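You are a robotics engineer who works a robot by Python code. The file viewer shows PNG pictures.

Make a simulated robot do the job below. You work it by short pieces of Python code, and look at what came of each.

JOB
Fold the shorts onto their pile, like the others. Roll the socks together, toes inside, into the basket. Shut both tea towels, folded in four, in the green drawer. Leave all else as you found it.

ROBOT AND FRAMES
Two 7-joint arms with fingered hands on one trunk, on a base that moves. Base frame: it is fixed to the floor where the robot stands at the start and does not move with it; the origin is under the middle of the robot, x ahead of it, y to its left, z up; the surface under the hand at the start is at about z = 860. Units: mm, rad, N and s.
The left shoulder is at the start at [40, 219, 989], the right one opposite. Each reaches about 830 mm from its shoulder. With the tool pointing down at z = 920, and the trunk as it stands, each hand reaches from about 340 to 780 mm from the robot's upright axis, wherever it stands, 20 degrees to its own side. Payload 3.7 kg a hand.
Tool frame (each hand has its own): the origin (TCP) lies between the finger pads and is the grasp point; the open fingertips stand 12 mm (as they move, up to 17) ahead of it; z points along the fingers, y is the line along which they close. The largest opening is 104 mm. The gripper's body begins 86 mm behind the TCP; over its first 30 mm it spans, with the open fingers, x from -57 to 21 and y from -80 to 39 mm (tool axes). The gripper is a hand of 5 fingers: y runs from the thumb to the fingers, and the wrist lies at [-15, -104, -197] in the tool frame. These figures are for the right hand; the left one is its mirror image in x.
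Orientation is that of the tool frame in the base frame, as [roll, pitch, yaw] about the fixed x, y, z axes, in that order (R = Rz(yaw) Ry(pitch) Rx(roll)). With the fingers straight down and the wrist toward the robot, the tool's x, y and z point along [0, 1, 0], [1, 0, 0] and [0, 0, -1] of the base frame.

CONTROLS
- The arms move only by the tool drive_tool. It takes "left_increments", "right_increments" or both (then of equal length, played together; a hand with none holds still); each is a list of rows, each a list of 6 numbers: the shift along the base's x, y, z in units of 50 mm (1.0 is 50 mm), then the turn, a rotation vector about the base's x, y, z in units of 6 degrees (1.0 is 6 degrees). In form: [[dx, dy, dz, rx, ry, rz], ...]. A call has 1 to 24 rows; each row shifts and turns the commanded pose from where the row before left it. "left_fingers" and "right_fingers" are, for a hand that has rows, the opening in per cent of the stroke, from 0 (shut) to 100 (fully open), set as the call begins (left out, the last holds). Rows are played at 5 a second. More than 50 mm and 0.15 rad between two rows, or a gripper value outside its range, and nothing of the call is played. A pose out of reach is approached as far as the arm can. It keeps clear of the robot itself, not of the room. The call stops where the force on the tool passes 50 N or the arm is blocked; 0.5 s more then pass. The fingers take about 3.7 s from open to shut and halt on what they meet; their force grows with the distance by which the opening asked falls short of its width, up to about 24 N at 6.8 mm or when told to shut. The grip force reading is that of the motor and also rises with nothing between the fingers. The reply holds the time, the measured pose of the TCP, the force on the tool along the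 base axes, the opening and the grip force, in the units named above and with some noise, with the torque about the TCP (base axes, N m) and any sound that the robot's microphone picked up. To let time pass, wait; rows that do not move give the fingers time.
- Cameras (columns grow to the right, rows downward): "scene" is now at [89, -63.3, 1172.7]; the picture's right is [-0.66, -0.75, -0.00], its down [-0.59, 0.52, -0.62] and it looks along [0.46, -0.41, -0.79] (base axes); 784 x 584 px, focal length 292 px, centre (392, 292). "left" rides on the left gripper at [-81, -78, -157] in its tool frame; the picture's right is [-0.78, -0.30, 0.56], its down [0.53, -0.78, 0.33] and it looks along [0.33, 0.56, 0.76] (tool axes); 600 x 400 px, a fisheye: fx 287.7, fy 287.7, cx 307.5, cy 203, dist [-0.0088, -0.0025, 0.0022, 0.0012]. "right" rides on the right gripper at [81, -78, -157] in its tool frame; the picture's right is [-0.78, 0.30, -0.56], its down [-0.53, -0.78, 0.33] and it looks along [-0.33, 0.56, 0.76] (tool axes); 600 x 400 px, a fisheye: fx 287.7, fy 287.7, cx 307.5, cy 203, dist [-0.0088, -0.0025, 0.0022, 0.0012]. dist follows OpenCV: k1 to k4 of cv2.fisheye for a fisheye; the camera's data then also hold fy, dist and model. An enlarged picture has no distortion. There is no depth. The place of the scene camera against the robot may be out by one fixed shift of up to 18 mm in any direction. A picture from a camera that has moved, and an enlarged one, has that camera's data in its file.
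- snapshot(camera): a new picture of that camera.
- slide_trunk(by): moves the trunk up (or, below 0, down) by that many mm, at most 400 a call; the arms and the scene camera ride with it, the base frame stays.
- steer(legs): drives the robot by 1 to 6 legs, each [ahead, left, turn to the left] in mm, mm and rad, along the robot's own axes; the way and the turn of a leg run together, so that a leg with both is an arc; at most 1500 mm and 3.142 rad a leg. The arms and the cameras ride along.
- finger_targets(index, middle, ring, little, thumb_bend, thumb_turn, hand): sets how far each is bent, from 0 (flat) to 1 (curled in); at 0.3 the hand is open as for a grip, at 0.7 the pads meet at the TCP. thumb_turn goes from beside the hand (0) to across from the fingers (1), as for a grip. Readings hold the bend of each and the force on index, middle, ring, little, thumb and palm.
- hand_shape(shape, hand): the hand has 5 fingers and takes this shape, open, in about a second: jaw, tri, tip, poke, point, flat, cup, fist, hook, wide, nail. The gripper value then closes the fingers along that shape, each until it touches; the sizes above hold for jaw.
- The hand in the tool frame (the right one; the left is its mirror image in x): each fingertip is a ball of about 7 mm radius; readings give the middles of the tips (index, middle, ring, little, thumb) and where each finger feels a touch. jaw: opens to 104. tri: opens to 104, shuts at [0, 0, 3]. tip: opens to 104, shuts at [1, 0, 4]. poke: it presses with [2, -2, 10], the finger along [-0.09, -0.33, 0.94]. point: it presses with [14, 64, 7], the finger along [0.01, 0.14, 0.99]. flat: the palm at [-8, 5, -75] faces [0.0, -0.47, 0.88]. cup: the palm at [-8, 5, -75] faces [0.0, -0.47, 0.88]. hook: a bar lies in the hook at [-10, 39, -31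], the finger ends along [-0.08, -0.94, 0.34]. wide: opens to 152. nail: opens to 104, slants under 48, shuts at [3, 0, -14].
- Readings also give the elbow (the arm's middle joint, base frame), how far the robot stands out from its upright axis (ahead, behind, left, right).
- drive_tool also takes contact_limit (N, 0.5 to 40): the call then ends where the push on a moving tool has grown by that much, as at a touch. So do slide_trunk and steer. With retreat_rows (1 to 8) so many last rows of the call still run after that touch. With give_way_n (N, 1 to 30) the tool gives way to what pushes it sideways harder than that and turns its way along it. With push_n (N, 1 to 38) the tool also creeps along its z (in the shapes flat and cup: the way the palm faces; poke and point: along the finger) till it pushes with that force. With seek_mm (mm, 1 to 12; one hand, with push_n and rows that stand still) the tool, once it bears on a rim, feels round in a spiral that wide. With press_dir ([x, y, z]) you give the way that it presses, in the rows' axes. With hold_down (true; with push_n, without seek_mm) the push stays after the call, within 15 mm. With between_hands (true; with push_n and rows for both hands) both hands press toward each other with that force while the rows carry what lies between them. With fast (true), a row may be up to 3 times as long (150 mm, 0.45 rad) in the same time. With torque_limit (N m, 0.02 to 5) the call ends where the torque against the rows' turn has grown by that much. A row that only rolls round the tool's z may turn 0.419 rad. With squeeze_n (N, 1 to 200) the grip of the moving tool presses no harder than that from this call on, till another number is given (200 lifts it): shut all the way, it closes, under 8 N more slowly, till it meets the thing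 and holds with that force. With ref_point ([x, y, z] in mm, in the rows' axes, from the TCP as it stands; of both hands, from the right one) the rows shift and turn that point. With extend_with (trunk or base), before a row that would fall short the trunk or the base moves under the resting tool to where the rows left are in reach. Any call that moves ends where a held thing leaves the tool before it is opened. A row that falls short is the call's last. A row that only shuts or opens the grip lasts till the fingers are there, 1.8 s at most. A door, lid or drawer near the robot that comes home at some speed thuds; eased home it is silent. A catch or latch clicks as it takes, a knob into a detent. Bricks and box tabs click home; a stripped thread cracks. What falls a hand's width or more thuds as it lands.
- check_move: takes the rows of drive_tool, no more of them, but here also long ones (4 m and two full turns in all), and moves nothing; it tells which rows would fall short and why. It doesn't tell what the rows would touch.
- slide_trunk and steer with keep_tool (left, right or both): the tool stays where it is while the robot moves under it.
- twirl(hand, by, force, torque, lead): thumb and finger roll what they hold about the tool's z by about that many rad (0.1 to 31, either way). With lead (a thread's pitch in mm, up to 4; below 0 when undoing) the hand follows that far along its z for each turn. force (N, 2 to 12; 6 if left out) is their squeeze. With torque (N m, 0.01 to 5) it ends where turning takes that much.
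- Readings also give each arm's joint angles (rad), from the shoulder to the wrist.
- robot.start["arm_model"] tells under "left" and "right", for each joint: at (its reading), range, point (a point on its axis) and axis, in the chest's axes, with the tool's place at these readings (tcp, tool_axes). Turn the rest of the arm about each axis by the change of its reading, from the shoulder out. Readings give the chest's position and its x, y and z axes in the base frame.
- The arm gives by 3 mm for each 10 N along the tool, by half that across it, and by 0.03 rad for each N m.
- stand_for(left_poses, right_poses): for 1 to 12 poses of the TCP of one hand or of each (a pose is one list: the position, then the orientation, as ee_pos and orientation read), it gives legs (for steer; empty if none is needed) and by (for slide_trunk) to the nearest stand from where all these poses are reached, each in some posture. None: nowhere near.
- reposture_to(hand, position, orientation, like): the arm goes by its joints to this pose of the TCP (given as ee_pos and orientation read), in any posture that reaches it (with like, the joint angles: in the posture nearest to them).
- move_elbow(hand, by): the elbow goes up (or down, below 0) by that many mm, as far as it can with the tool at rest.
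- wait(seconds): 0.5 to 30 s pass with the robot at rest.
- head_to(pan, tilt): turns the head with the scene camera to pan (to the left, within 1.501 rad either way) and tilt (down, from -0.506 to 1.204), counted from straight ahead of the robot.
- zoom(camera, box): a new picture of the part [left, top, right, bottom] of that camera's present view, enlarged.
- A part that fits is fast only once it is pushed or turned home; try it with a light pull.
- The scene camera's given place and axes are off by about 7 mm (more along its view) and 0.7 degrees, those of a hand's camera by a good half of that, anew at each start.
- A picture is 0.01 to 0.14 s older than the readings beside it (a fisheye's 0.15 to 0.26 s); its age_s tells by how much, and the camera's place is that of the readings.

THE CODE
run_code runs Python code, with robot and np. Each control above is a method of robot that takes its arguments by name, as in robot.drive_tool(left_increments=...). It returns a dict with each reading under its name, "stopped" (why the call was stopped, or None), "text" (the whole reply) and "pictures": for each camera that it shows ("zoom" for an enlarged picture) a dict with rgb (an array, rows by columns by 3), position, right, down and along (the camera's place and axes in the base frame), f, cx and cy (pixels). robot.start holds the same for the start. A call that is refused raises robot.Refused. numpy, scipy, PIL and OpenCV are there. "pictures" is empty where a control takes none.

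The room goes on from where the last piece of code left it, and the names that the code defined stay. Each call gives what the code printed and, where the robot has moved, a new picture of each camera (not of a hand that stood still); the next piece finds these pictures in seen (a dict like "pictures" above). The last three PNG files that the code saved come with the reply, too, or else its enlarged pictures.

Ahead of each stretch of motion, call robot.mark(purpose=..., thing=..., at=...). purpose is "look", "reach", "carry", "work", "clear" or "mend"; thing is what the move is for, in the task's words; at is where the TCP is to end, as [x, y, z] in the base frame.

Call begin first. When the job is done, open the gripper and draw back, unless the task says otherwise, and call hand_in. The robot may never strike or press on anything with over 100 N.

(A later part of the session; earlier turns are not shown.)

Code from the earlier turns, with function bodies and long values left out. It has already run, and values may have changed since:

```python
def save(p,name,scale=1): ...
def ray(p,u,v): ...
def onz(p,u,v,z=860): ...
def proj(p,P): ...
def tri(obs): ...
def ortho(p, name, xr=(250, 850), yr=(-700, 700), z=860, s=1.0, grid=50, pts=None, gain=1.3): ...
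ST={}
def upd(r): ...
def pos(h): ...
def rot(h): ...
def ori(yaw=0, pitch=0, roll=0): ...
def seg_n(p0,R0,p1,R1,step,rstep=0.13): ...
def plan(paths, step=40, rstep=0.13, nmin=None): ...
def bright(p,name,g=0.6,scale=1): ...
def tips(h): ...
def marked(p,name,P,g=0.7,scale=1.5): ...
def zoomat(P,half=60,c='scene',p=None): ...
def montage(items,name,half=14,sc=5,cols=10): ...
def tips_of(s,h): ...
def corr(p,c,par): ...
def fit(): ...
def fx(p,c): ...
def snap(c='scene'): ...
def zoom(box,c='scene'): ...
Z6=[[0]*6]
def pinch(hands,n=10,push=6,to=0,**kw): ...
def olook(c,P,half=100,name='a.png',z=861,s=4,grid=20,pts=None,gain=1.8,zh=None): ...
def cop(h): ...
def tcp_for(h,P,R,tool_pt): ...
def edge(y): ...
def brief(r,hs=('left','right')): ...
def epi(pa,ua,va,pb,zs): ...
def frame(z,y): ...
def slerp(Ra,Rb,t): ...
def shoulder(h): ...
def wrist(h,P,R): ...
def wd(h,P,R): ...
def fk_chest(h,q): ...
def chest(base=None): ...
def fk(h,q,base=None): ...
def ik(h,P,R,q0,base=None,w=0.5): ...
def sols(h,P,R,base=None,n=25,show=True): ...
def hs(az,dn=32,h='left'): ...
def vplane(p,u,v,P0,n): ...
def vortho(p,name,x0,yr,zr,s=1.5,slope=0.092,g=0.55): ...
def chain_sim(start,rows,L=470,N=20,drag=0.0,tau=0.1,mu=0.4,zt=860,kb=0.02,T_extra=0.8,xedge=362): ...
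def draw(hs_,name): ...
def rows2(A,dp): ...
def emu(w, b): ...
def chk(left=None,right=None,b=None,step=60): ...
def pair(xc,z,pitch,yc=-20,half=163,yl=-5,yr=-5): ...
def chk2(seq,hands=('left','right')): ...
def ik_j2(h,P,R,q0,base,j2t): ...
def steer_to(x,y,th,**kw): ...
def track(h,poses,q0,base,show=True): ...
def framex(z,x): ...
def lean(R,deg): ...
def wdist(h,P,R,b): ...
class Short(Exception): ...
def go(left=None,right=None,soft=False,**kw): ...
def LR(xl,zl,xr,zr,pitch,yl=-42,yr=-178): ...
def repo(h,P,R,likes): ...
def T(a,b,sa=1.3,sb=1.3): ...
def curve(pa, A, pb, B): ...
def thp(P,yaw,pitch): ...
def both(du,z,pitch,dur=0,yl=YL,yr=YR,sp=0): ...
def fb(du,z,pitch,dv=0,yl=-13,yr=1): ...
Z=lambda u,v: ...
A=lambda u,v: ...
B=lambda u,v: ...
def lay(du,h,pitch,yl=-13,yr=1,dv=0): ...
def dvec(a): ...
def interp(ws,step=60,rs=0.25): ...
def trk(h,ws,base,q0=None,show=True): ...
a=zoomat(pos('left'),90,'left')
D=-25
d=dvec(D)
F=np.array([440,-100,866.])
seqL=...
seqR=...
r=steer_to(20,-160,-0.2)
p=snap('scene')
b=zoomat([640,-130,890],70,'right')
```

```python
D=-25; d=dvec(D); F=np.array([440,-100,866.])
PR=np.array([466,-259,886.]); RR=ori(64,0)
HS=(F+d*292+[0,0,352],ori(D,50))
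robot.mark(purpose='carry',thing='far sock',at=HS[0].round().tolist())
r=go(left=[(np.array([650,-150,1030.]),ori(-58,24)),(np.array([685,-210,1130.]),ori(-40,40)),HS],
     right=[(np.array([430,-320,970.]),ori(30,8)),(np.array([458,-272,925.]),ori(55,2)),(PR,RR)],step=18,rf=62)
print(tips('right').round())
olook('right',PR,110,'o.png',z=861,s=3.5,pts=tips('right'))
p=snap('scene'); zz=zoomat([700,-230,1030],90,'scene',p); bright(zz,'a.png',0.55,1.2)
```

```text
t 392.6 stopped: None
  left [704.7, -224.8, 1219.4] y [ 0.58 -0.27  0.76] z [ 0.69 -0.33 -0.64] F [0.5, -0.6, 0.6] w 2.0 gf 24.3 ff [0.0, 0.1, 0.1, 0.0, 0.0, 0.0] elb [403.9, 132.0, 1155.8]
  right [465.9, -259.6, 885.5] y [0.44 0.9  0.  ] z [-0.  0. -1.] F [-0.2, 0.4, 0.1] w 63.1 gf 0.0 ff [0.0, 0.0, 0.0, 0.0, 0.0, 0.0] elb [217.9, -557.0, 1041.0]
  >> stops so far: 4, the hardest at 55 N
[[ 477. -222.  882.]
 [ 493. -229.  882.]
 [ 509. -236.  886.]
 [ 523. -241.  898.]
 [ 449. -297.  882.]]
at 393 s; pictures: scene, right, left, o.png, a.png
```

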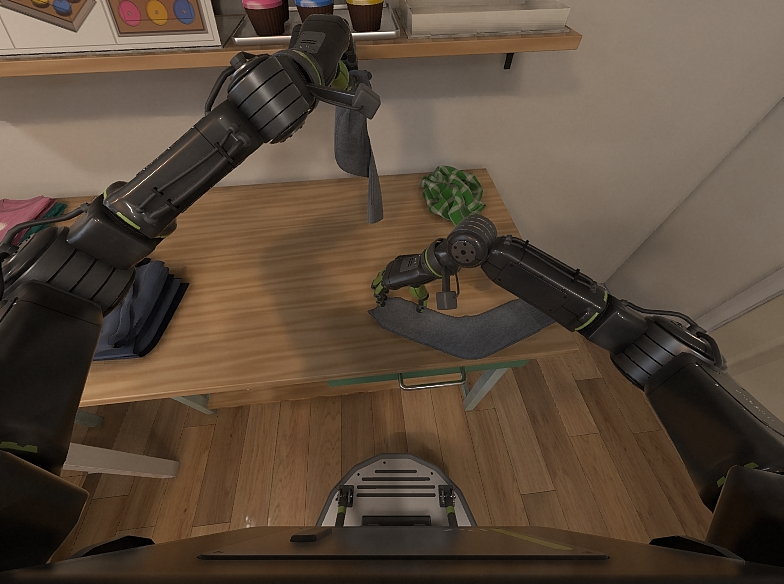

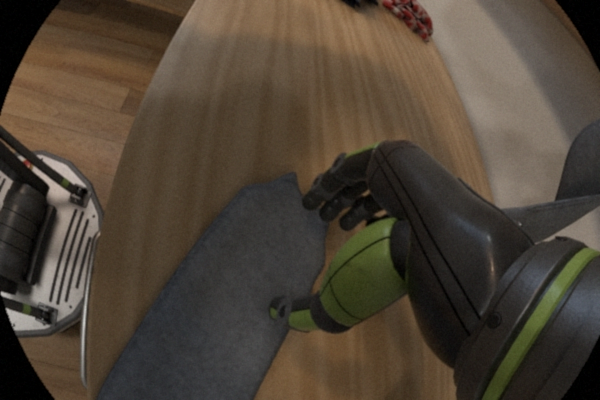

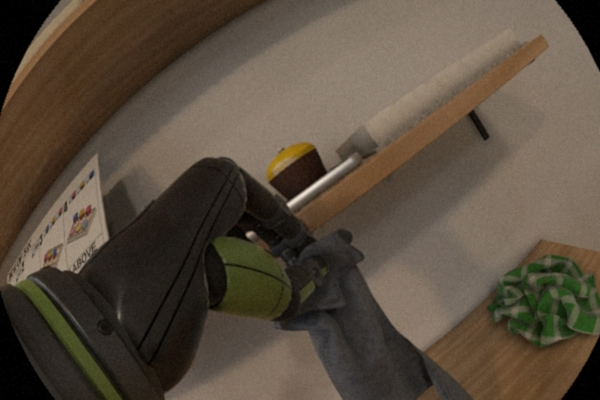

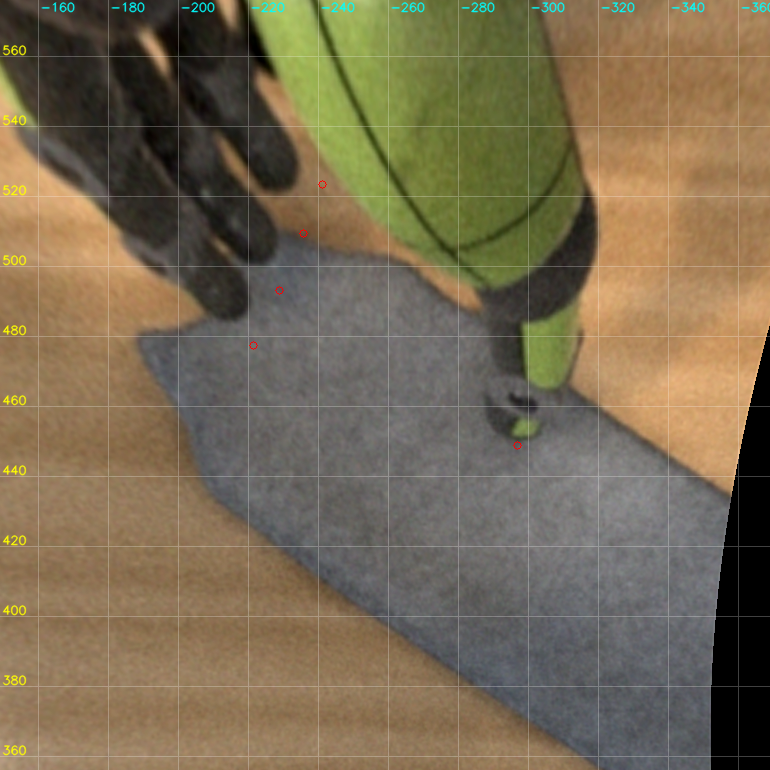

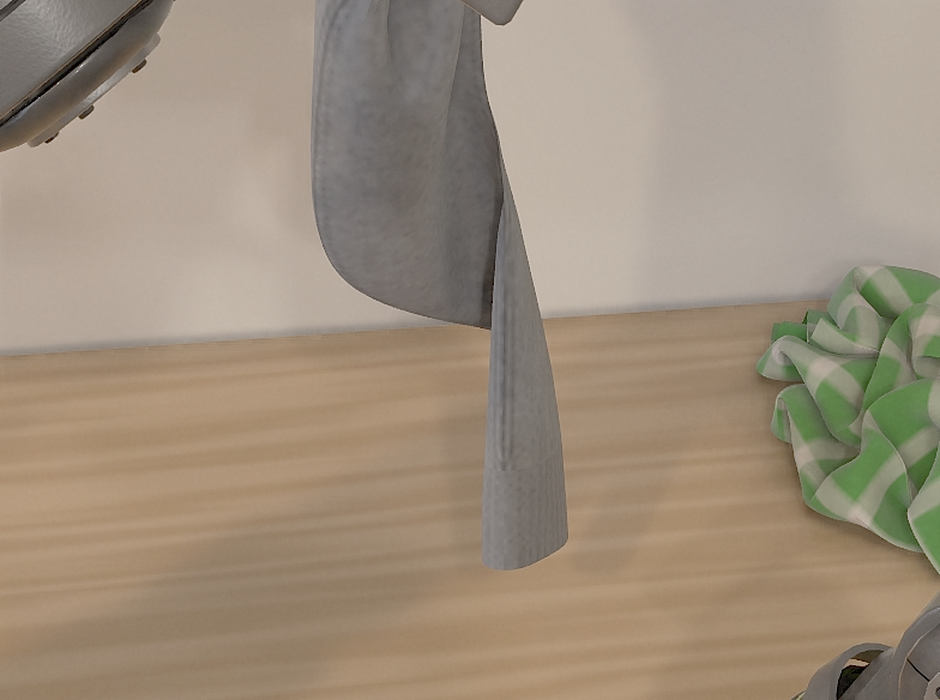

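```python
b=snap('right'); bright(b,'b.png',0.5,1.6)
print(proj(b,np.array([[700,-240,880.],[700,-240,1000]])))
p=snap('scene'); z2=zoomat([705,-250,900],40,'scene',p); bright(z2,'a.png',0.55,1.0)
for z in (860,880,900): print(z,onz(zz,487/1.2,566/1.2,z).round(),onz(zz,567/1.2,542/1.2,z).round())
```

```text
[[456.15673067 239.53587284]
 [543.70595016 208.49024312]]
860 [ 763. -233.  860.] [ 773. -278.  860.]
880 [ 740. -231.  880.] [ 749. -274.  880.]
900 [ 717. -229.  900.] [ 726. -271.  900.]
at 397 s; pictures: b.png, a.png
```

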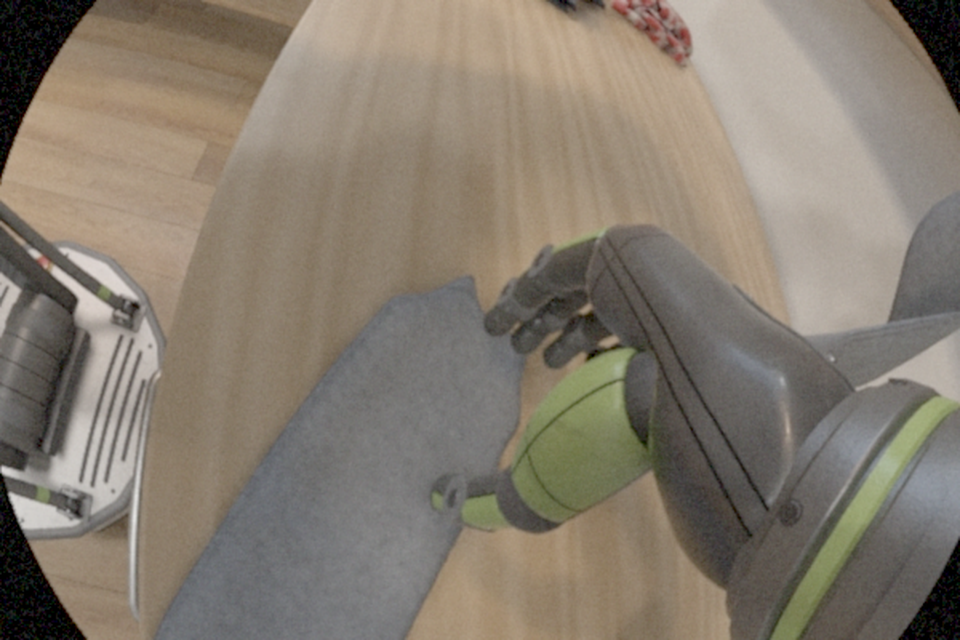

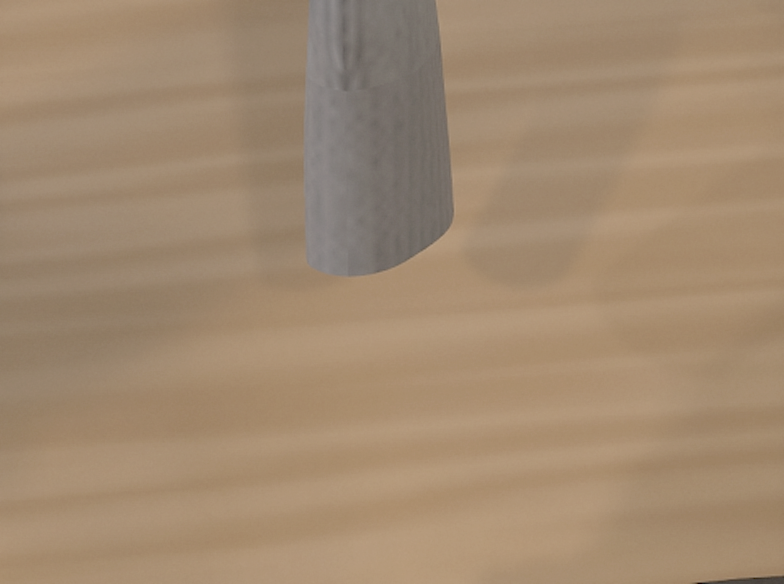

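```python
robot.mark(purpose='work',thing='near sock (pinch the toe)',at=[457,-256,872])
r=upd(robot.drive_tool(right_increments=[[-0.1,0.04,-0.11,0,0,0],[-0.08,0.03,-0.11,0,0,0]]+Z6*3,push_n=7)); brief(r,('right',))
r=pinch(['right'],n=13,push=7)
print(ST['right_fingertips'])
a=zoomat(pos('right'),90,'right'); bright(a,'a.png',0.5,1.2)
```

```text
t 398.2 stopped: None
  right [457.9, -256.5, 871.7] y [0.44 0.9  0.01] z [ 0.    0.01 -1.  ] F [-0.1, -0.9, 9.0] w 67.3 gf 1.6 ff [0.1, 0.0, 0.0, 0.1, 0.0, 0.0] elb [210.1, -557.2, 1033.9]
  >> left_mean force: [0.61, -0.53, 0.64]
  >> right_mean force: [0.38, -0.6, 8.27]
  >> stops so far: 4, the hardest at 55 N
t 401.4 stopped: None
  right [458.2, -255.6, 871.8] y [0.44 0.9  0.01] z [ 0.    0.01 -1.  ] F [-0.1, -0.2, 7.8] w 9.2 gf 24.4 ff [0.0, 0.1, 0.0, 0.0, 0.0, 0.0] elb [210.2, -556.9, 1033.0]
  >> left_mean force: [0.63, -0.45, 0.68]
  >> right_mean force: [-0.1, 0.14, 7.12]
  >> stops so far: 4, the hardest at 55 N
[[7.1, 14.6, 4.9], [-10.3, 12.1, 3.7], [-27.9, 6.2, 0.6], [-42.9, 8.7, -11.7], [4.1, -1.4, -1.6]]
at 401 s; pictures: scene, right, a.png
```

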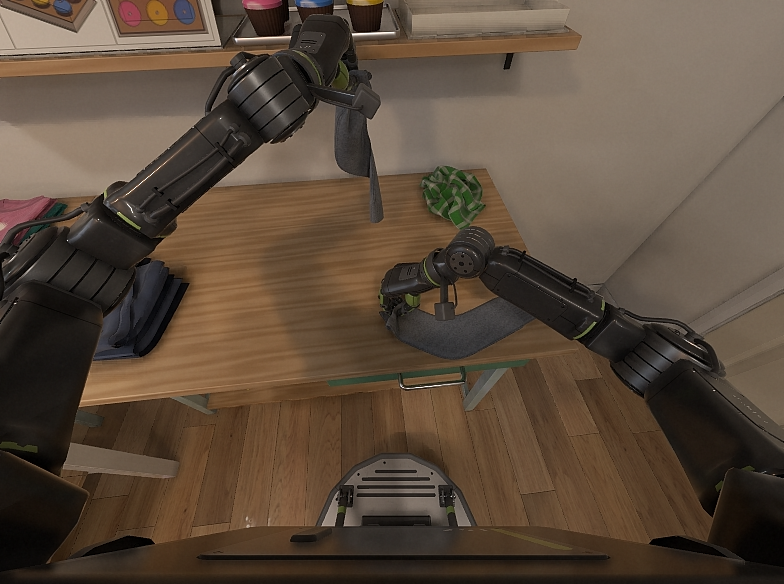

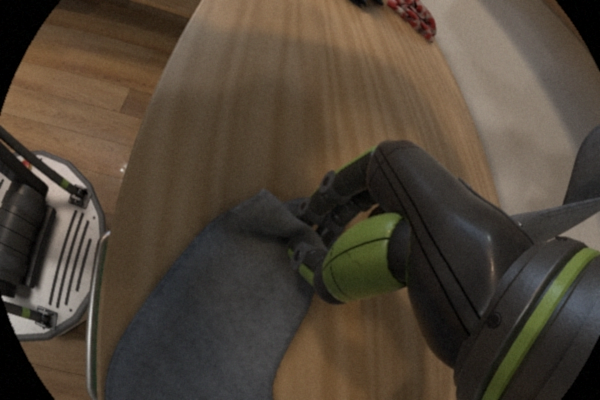

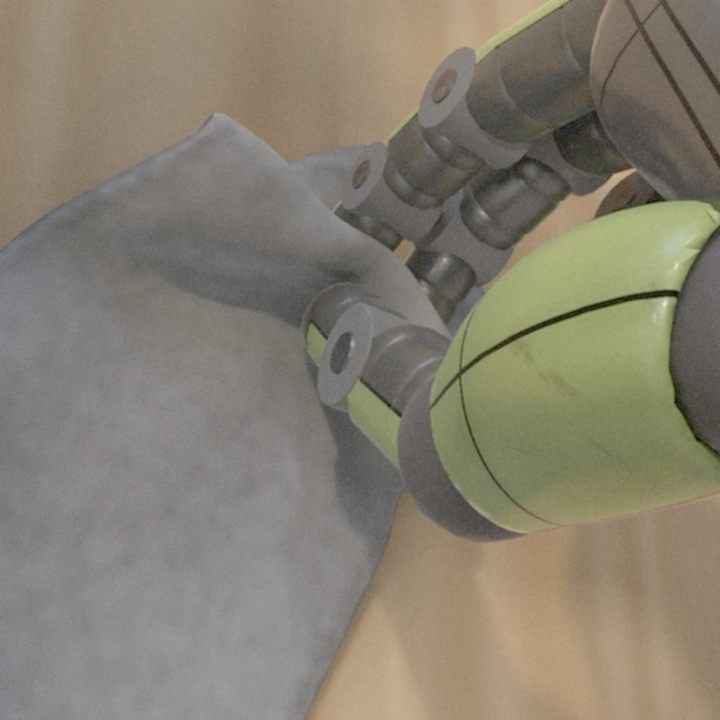

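```python
b=(20.9,-161.5,-0.193,1217)
WR=[(np.array([455,-285,945.]),ori(75,4)),(np.array([470,-325,1035.]),ori(100,8)),(np.array([480,-345,1115.]),ori(120,10))]
WL=[(np.array([680,-140,1219.]),ori(-25,50)),(np.array([650,-30,1219.]),ori(-22,50)),(np.array([630,70,1219.]),ori(-20,50))]
trk('right',[(pos('right'),rot('right'))]+WR+[(np.array([480,-350,1215.]),ori(120,15))],b)
robot.mark(purpose='carry',thing='near sock',at=[480,-345,1115])
r=go(left=WL,right=WR,step=16)
p=snap('scene'); zz=zoomat([450,-380,970],110,'scene',p); bright(zz,'a.png',0.55,1.2)
```

```text
r [ 458. -256.  872.] [ 0.9   0.51 -1.15  1.69  1.21 -1.05 -0.33] err 0 marg 0.82 elb [ 216. -563. 1047.]
r [ 455. -285.  945.] [ 1.06  0.62 -1.14  1.72  1.55 -1.12 -0.58] err 0 marg 0.8 elb [ 220. -594. 1095.]
r [ 470. -325. 1035.] [ 1.31  0.57 -1.15  1.39  2.02 -1.47 -1.14] err 0 marg 0.53 elb [ 254. -586. 1156.]
r [ 480. -345. 1115.] [ 1.59  0.42 -1.32  1.01  2.29 -1.82 -1.49] err 0 marg 0.19 elb [ 290. -547. 1228.]
r [ 480. -350. 1215.] [ 1.74  0.33 -1.26  0.77  2.41 -2.01 -1.43] err 0 marg 0.0 elb [ 298. -522. 1277.]
t 406.6 stopped: None
  left [629.9, 71.2, 1218.9] y [ 0.61 -0.21  0.76] z [ 0.72 -0.26 -0.65] F [0.6, -0.5, 0.7] w 2.0 gf 24.4 ff [0.1, 0.0, 0.1, 0.0, 0.1, 0.0] elb [207.8, 346.0, 1211.0]
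  right [478.8, -345.1, 1111.5] y [-0.49  0.86  0.16] z [-0.08  0.14 -0.99] F [-0.4, 0.3, 0.0] w 4.6 gf 23.7 ff [0.1, 0.0, 0.0, 0.1, 0.1, 0.0] elb [294.0, -539.0, 1188.0]
  >> stops so far: 4, the hardest at 55 N
at 407 s; pictures: scene, right, left, a.png
```

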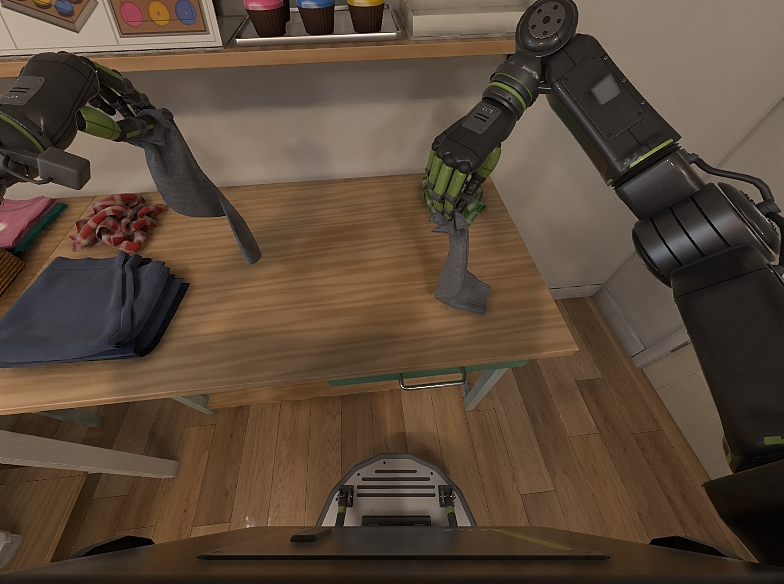

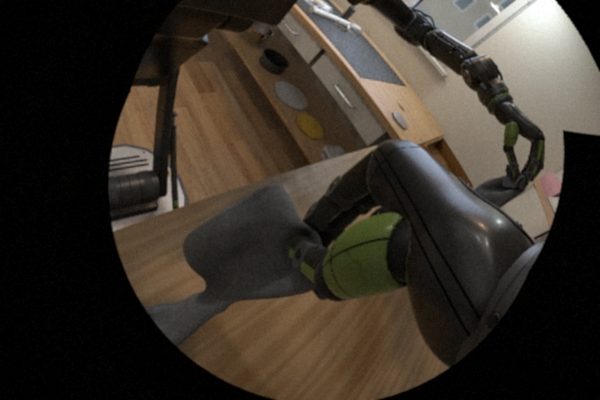

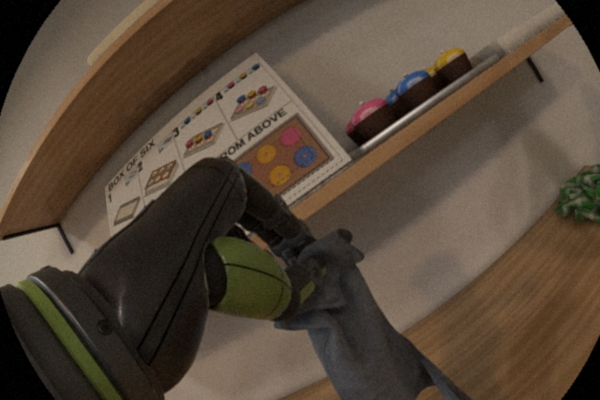

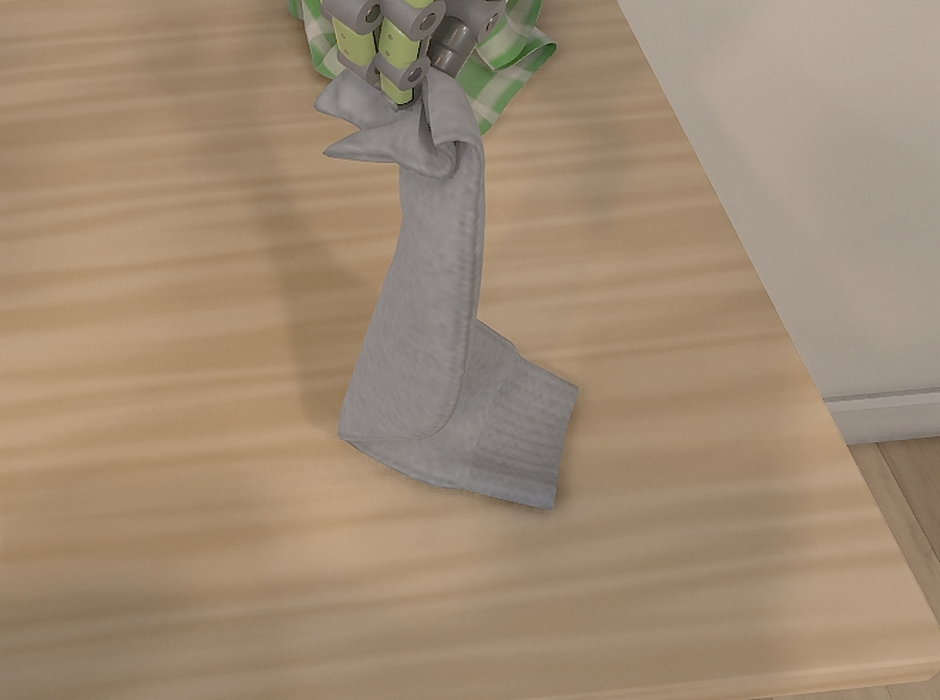

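```python
WR=[(np.array([478,-365,1170.]),ori(114,17)),(np.array([480,-372,1222.]),ori(104,25)),(np.array([560,-368,1226.]),ori(60,38)),(np.array([640,-358,1222.]),ori(10,45))]
trk('right',[(pos('right'),rot('right'))]+WR,b)
robot.mark(purpose='carry',thing='near sock',at=[640,-358,1222])
r=go(right=WR,step=16,rstep=0.09)
p=snap('scene'); zz=zoomat([640,-360,1030],100,'scene',p); bright(zz,'a.png',0.55,1.2)
a=zoomat([640,-360,1030],90,'left'); bright(a,'b.png',0.5,1.2)
```

```text
r [ 479. -345. 1112.] [ 1.57  0.42 -1.29  1.03  2.26 -1.82 -1.48] err 0 marg 0.19 elb [ 289. -548. 1224.]
r [ 478. -365. 1170.] [ 1.61  0.46 -1.21  0.94  2.37 -1.88 -1.39] err 0 marg 0.13 elb [ 282. -558. 1238.]
r [ 480. -372. 1222.] [ 1.58  0.5  -1.01  0.95  2.37 -1.83 -1.18] err 0 marg 0.18 elb [ 273. -571. 1232.]
r [ 560. -368. 1226.] [ 1.21  0.58 -0.55  1.39  1.84 -1.21 -0.63] err 0 marg 0.33 elb [ 242. -594. 1139.]
r [ 640. -358. 1222.] [ 1.17  0.5  -0.76  1.76  0.48 -0.98  0.62] err 0 marg 0.76 elb [ 254. -572. 1121.]
t 413.3 stopped: None
  right [640.3, -358.9, 1221.1] y [0.7  0.12 0.71] z [ 0.7   0.12 -0.71] F [-0.3, 0.0, -0.2] w 4.2 gf 23.7 ff [0.1, 0.0, 0.1, 0.1, 0.0, 0.0] elb [241.1, -608.0, 1179.0]
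  >> stops so far: 4, the hardest at 55 N
at 414 s; pictures: scene, right, a.png, b.png
```

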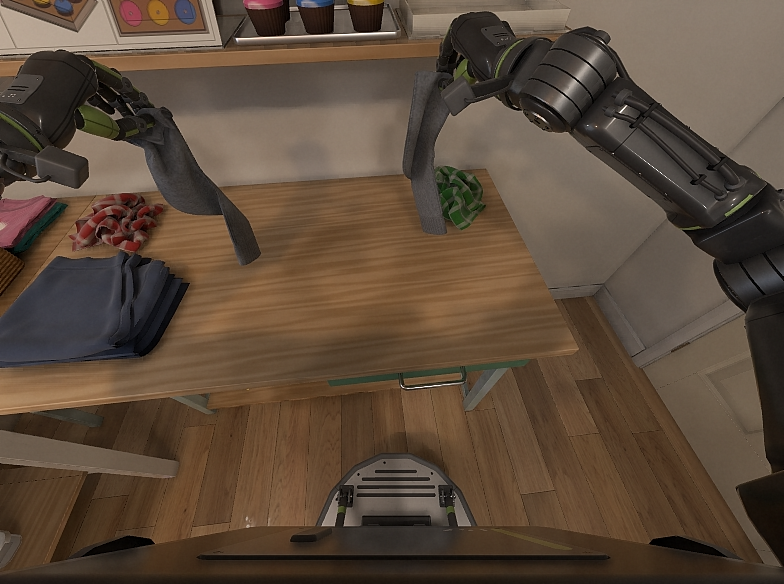

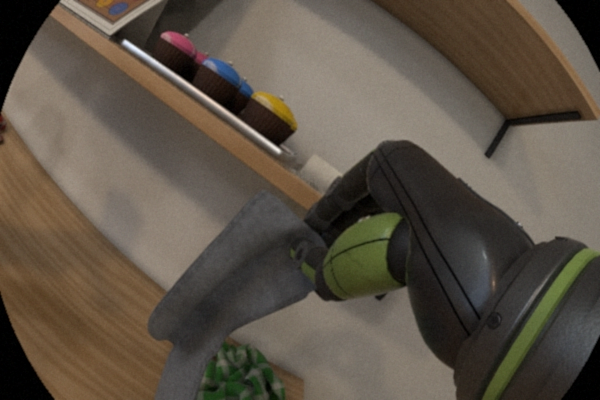

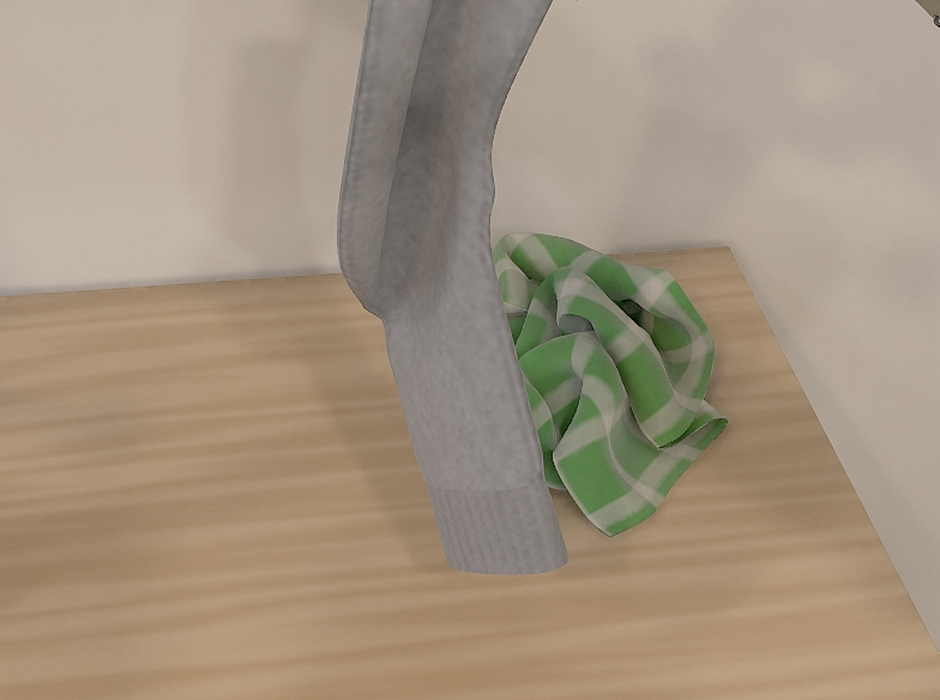

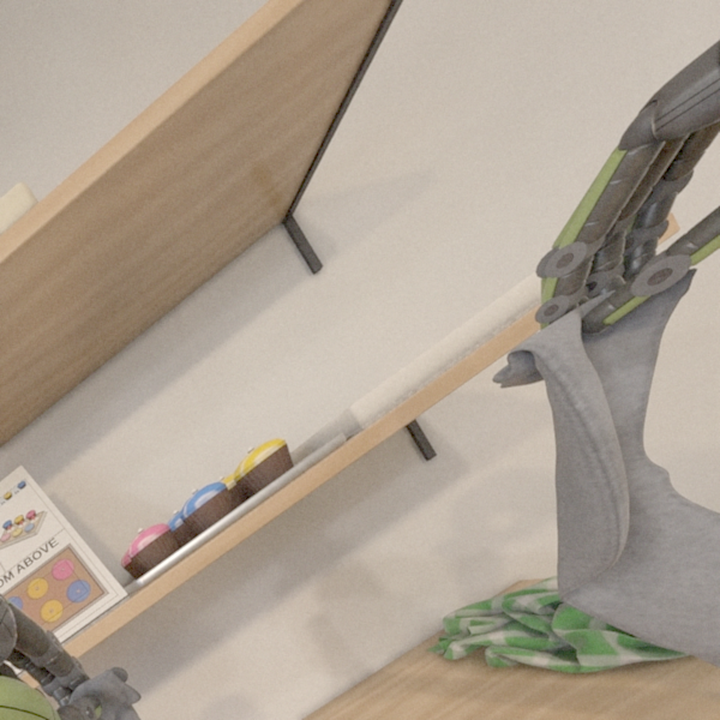

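```python
for z in (880,900,920): print(z,onz(zz,507/1.2,573/1.2,z).round())
WR=[(np.array([634,-348,1190.]),ori(6,45)),(np.array([612,-312,1150.]),ori(0,43)),(np.array([578,-262,1090.]),ori(-10,38)),(np.array([545,-218,1035.]),ori(-18,33))]
trk('right',[(pos('right'),rot('right'))]+WR+[(np.array([445,-112,885.]),ori(-22,20))],b)
robot.mark(purpose='carry',thing='near sock',at=[445,-112,885])
r=go(right=WR,step=14,rstep=0.09)
p=snap('scene'); zz=zoomat([580,-280,930],100,'scene',p); bright(zz,'a.png',0.55,1.2)
```

```text
880 [ 647. -398.  880.]
900 [ 628. -390.  900.]
920 [ 609. -381.  920.]
r [ 640. -359. 1221.] [ 1.36  0.63 -1.06  1.76  0.49 -0.87  0.87] err 0 marg 0.76 elb [ 242. -603. 1173.]
r [ 634. -348. 1190.] [ 1.27  0.59 -1.04  1.82  0.31 -0.97  0.97] err 0 marg 0.69 elb [ 246. -592. 1146.]
r [ 612. -312. 1150.] [ 1.19  0.48 -1.09  1.9   0.12 -1.21  1.09] err 0 marg 0.61 elb [ 260. -563. 1120.]
r [ 578. -262. 1090.] [ 1.01  0.23 -1.08  1.91 -0.15 -1.55  1.09] err 0 marg 0.45 elb [ 272. -488. 1059.]
r [ 545. -218. 1035.] [ 0.72 -0.05 -0.99  1.83 -0.51 -1.67  0.95] err 0 marg 0.34 elb [ 237. -391.  988.]
r [ 445. -112.  885.] [ 0.36 -0.27 -1.16  1.6  -0.75 -1.7   1.18] err 0 marg 0.14 elb [ 150. -305.  939.]
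t 418.6 stopped: None
  right [545.1, -218.8, 1034.4] y [ 0.8  -0.26  0.54] z [ 0.52 -0.17 -0.84] F [0.2, 0.2, 0.1] w 4.2 gf 23.8 ff [0.0, 0.0, 0.0, 0.1, 0.0, 0.1] elb [291.0, -453.0, 1071.0]
  >> stops so far: 4, the hardest at 55 N
at 419 s; pictures: scene, right, a.png
```

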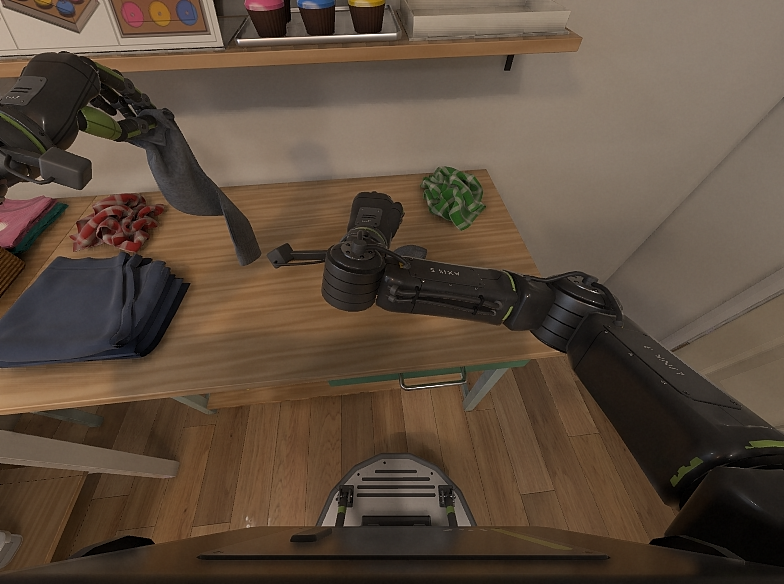

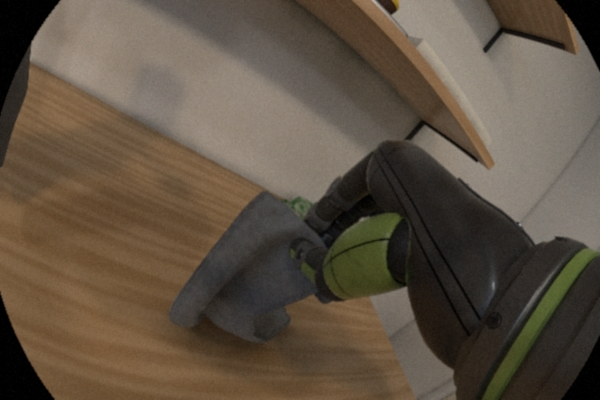

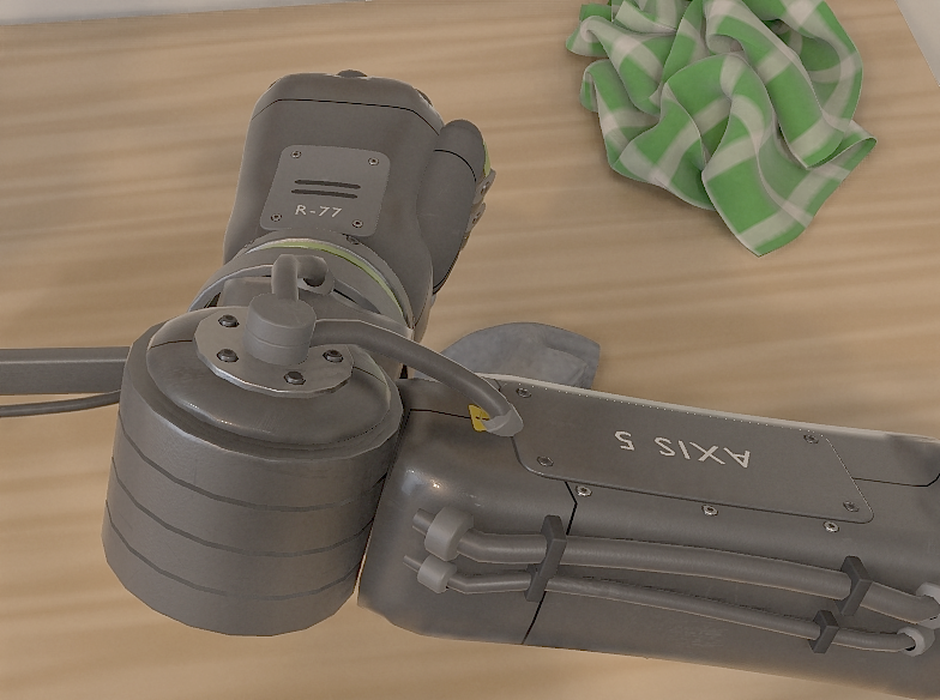

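```python
b_=zoomat([570,-250,890],80,'right'); bright(b_,'b.png',0.5,1.3)
a=snap('left'); print(proj(a,np.array([[570,-250,890.]])))
a=zoomat([570,-250,920],70,'left'); bright(a,'a.png',0.5,1.3)
olook('right',[580,-280],130,'o.png',z=862,s=3)
```

```text
[[658.5680506  295.61255834]]
at 419 s; pictures: b.png, a.png, o.png
```

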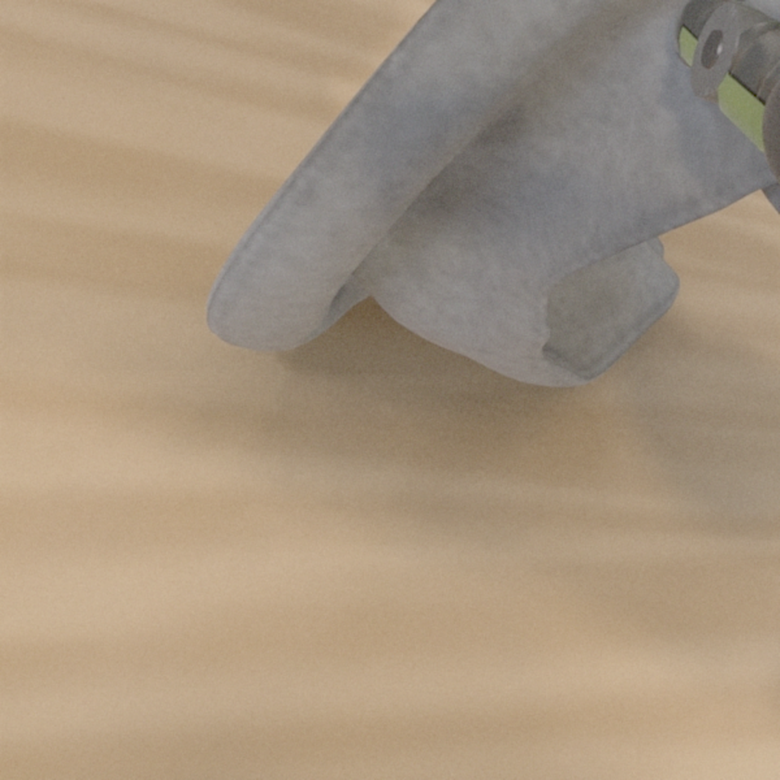

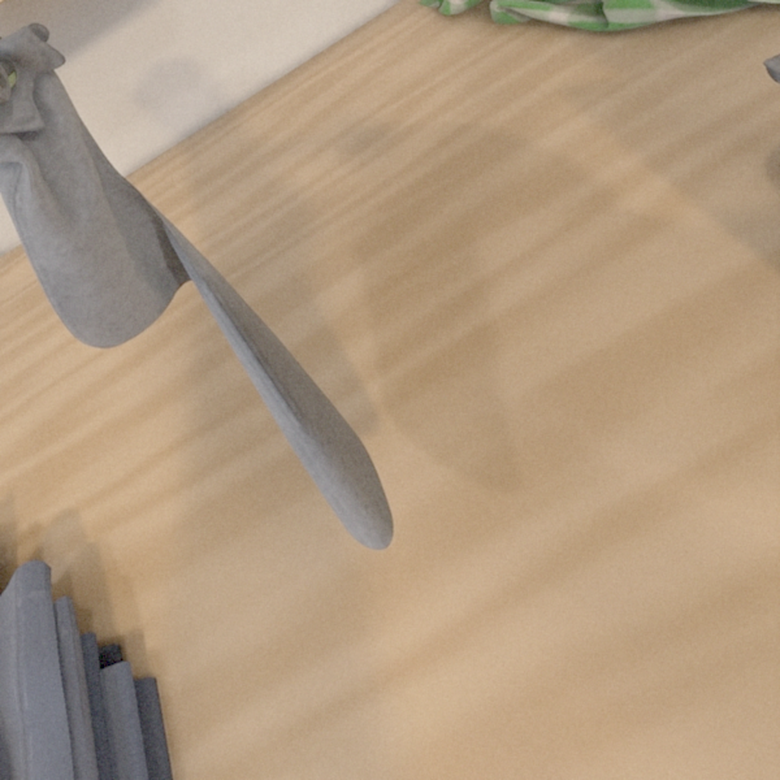

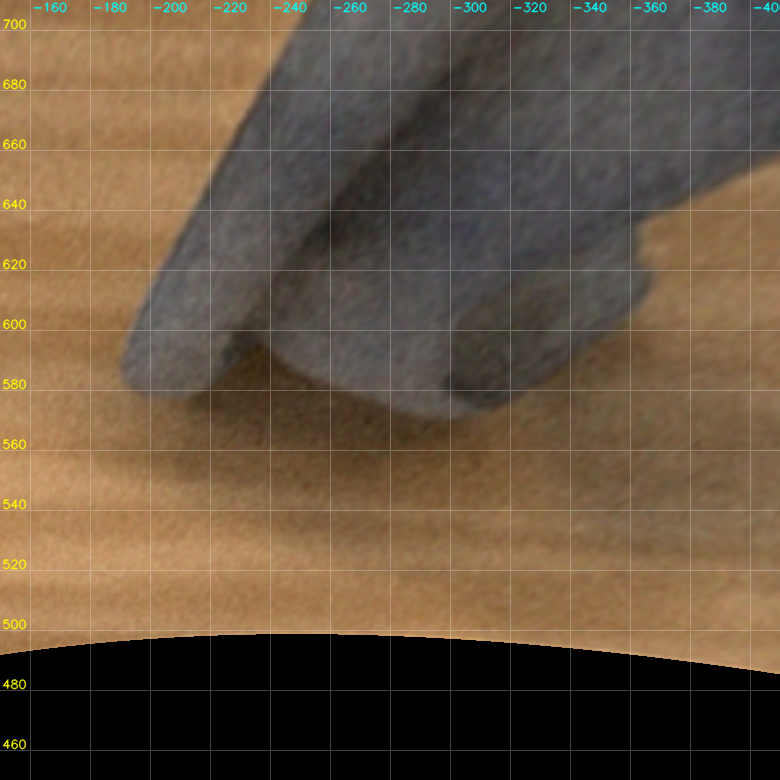

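```python
WR=[(np.array([500,-185,1000.]),ori(-24,26)),(np.array([462,-155,955.]),ori(-25,18))]
r=go(right=WR,step=12,rstep=0.09)
b_=zoomat([540,-200,880],90,'right'); bright(b_,'b.png',0.5,1.3)
p=snap('scene'); zz=zoomat([560,-250,880],80,'scene',p); bright(zz,'a.png',0.55,1.2)
```

```text
t 421.6 stopped: None
  right [461.4, -154.7, 955.6] y [ 0.86 -0.4   0.31] z [ 0.28 -0.13 -0.95] F [0.0, 0.4, -0.2] w 4.0 gf 23.9 ff [0.0, 0.0, 0.1, 0.0, 0.0, 0.0] elb [240.1, -362.1, 992.0]
  >> stops so far: 4, the hardest at 55 N
at 422 s; pictures: scene, right, b.png, a.png
```

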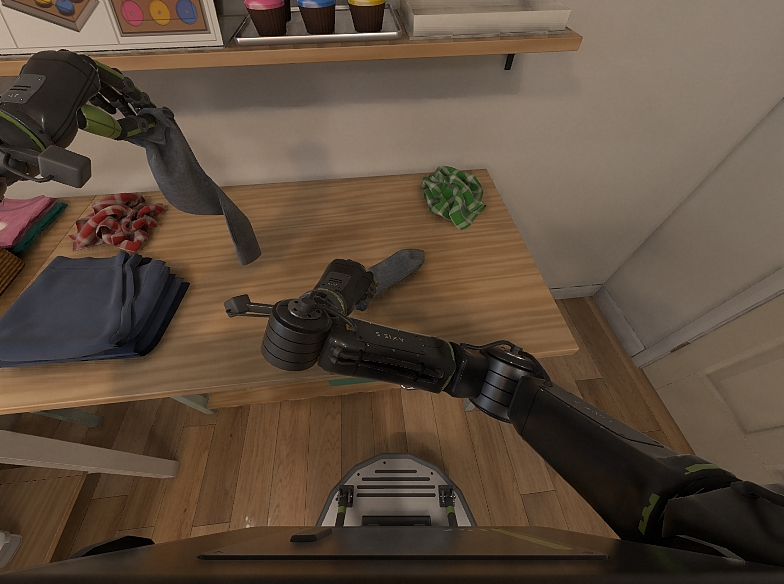

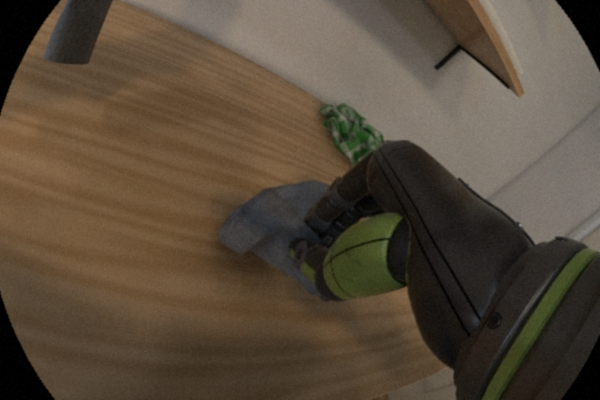

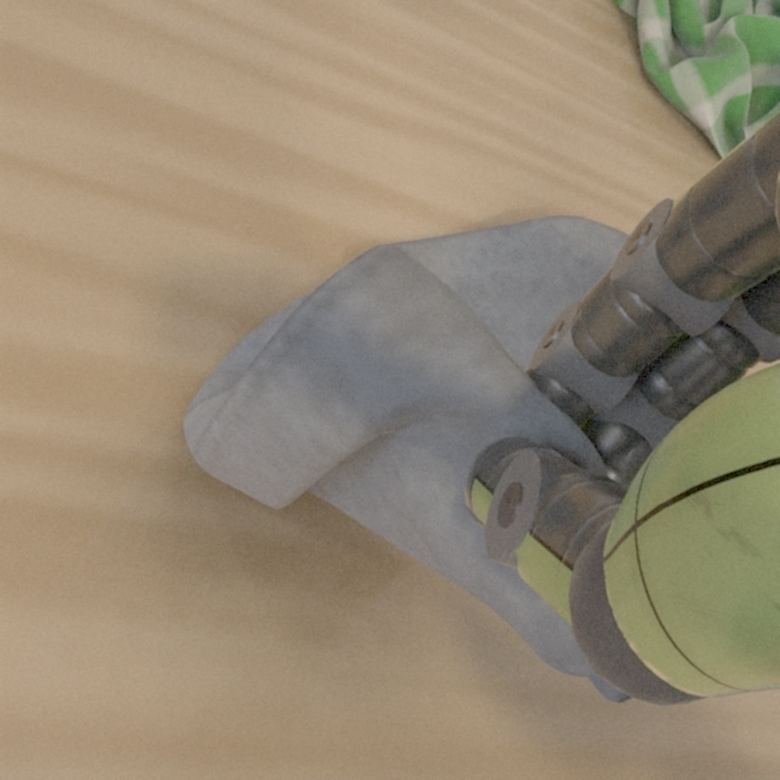

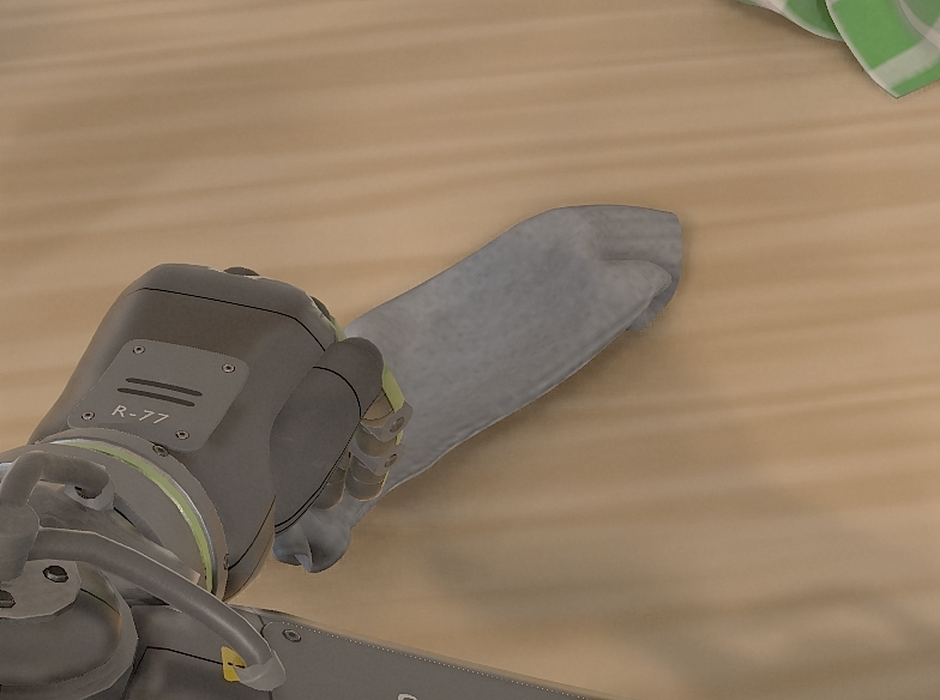

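```python
z3=zoomat([590,-300,870],40,'scene',p)
ortho([p,zz,z3],'o.png',(380,720),(-420,-80),864,2.6,20,gain=1.7)
olook('right',[550,-250],170,'b.png',z=864,s=2.6)
```

```text
at 422 s; pictures: o.png, b.png
```

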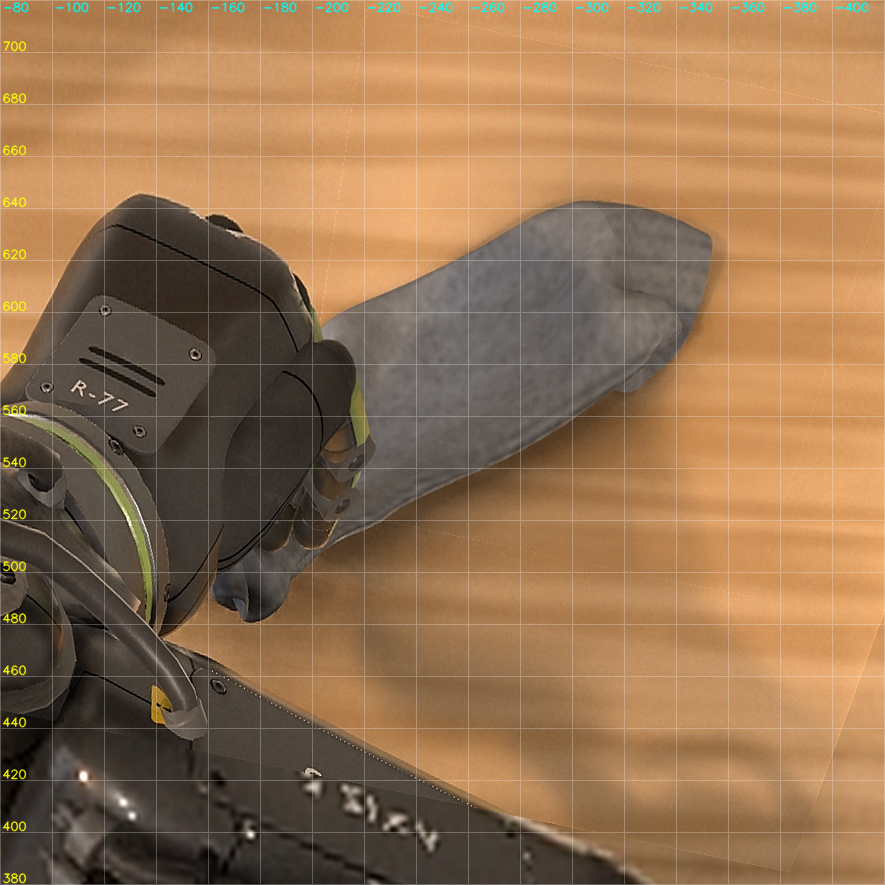

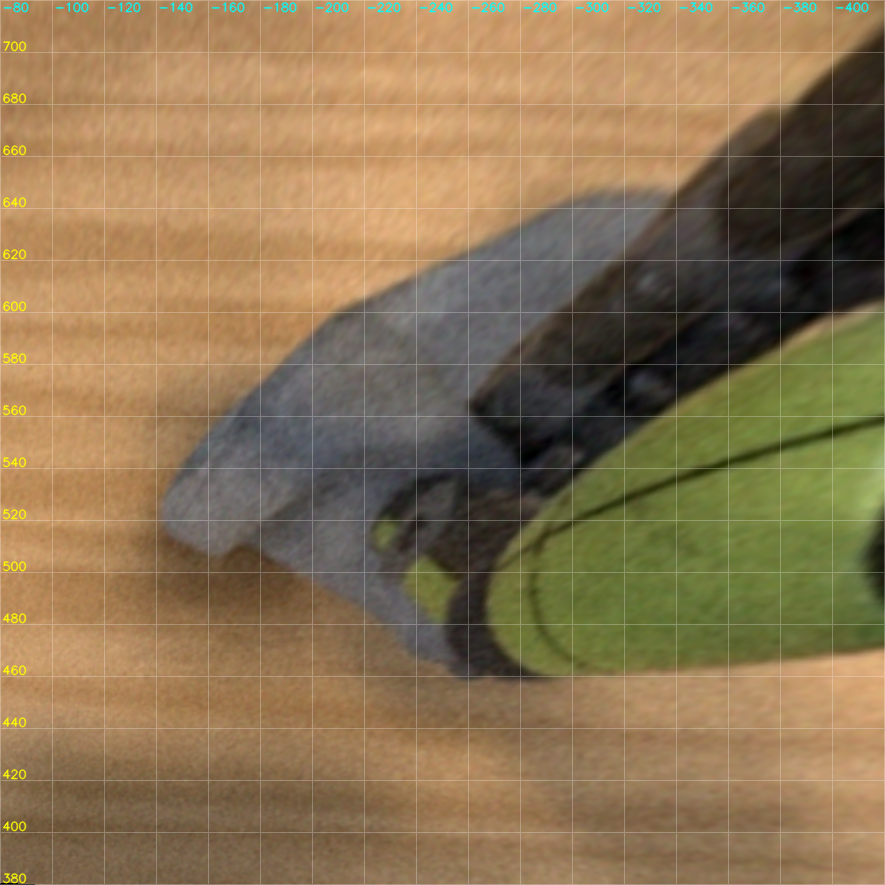

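```python
WR=[(np.array([432,-125,925.]),ori(-25,10)),(np.array([418,-100,905.]),ori(-25,6))]
r=go(right=WR,step=12,rstep=0.09)
r=steer_to(28,-95,-0.2)
print(pos('right'),pos('left'))
p=snap('scene'); zz=zoomat([520,-170,880],90,'scene',p)
ortho([p,zz],'o.png',(330,720),(-380,10),864,2.3,20,gain=1.7)
b_=zoomat([500,-100,880],100,'right'); bright(b_,'b.png',0.5,1.3)
```

```text
Traceback (most recent call last):
  File "code152", line 2, in <module>
    r=go(right=WR,step=12,rstep=0.09)
  File "code82", line 11, in go
    raise Short('not moved: '+' | '.join(l for l in c['text'].split('\n') if 'fingertips' not in l))
Short: not moved: right hand would fall short: row 6, 7, 8 (row 6: the arm would meet the robot's body; short by 7.0 mm and 0.017 rad; another posture of the arm reaches the last pose; with extend_with the robot looks for a place from which the rows are in reach)
at 422 s; pictures: scene
```

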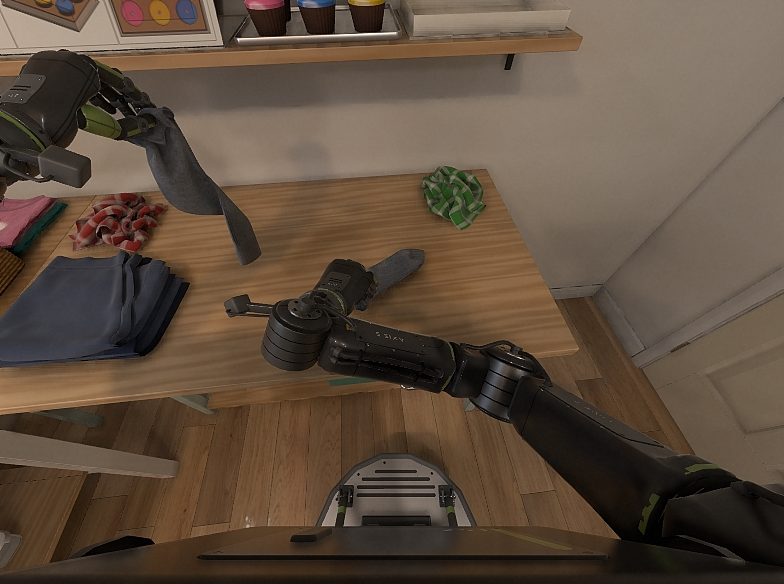

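```python
r=steer_to(2,-92,-0.2)
print(pos('right'),pos('left'))
p=snap('scene'); zz=zoomat([520,-170,880],90,'scene',p)
ortho([p,zz],'o.png',(330,720),(-380,10),864,2.3,20,gain=1.7)
b_=zoomat([500,-100,880],100,'right'); bright(b_,'b.png',0.5,1.3)
```

```text
base [1.8, -90.1, -0.2] None
[442.7 -85.6 955.5] [ 612.3  139.8 1219. ]
at 424 s; pictures: scene, right, left, o.png, b.png
```

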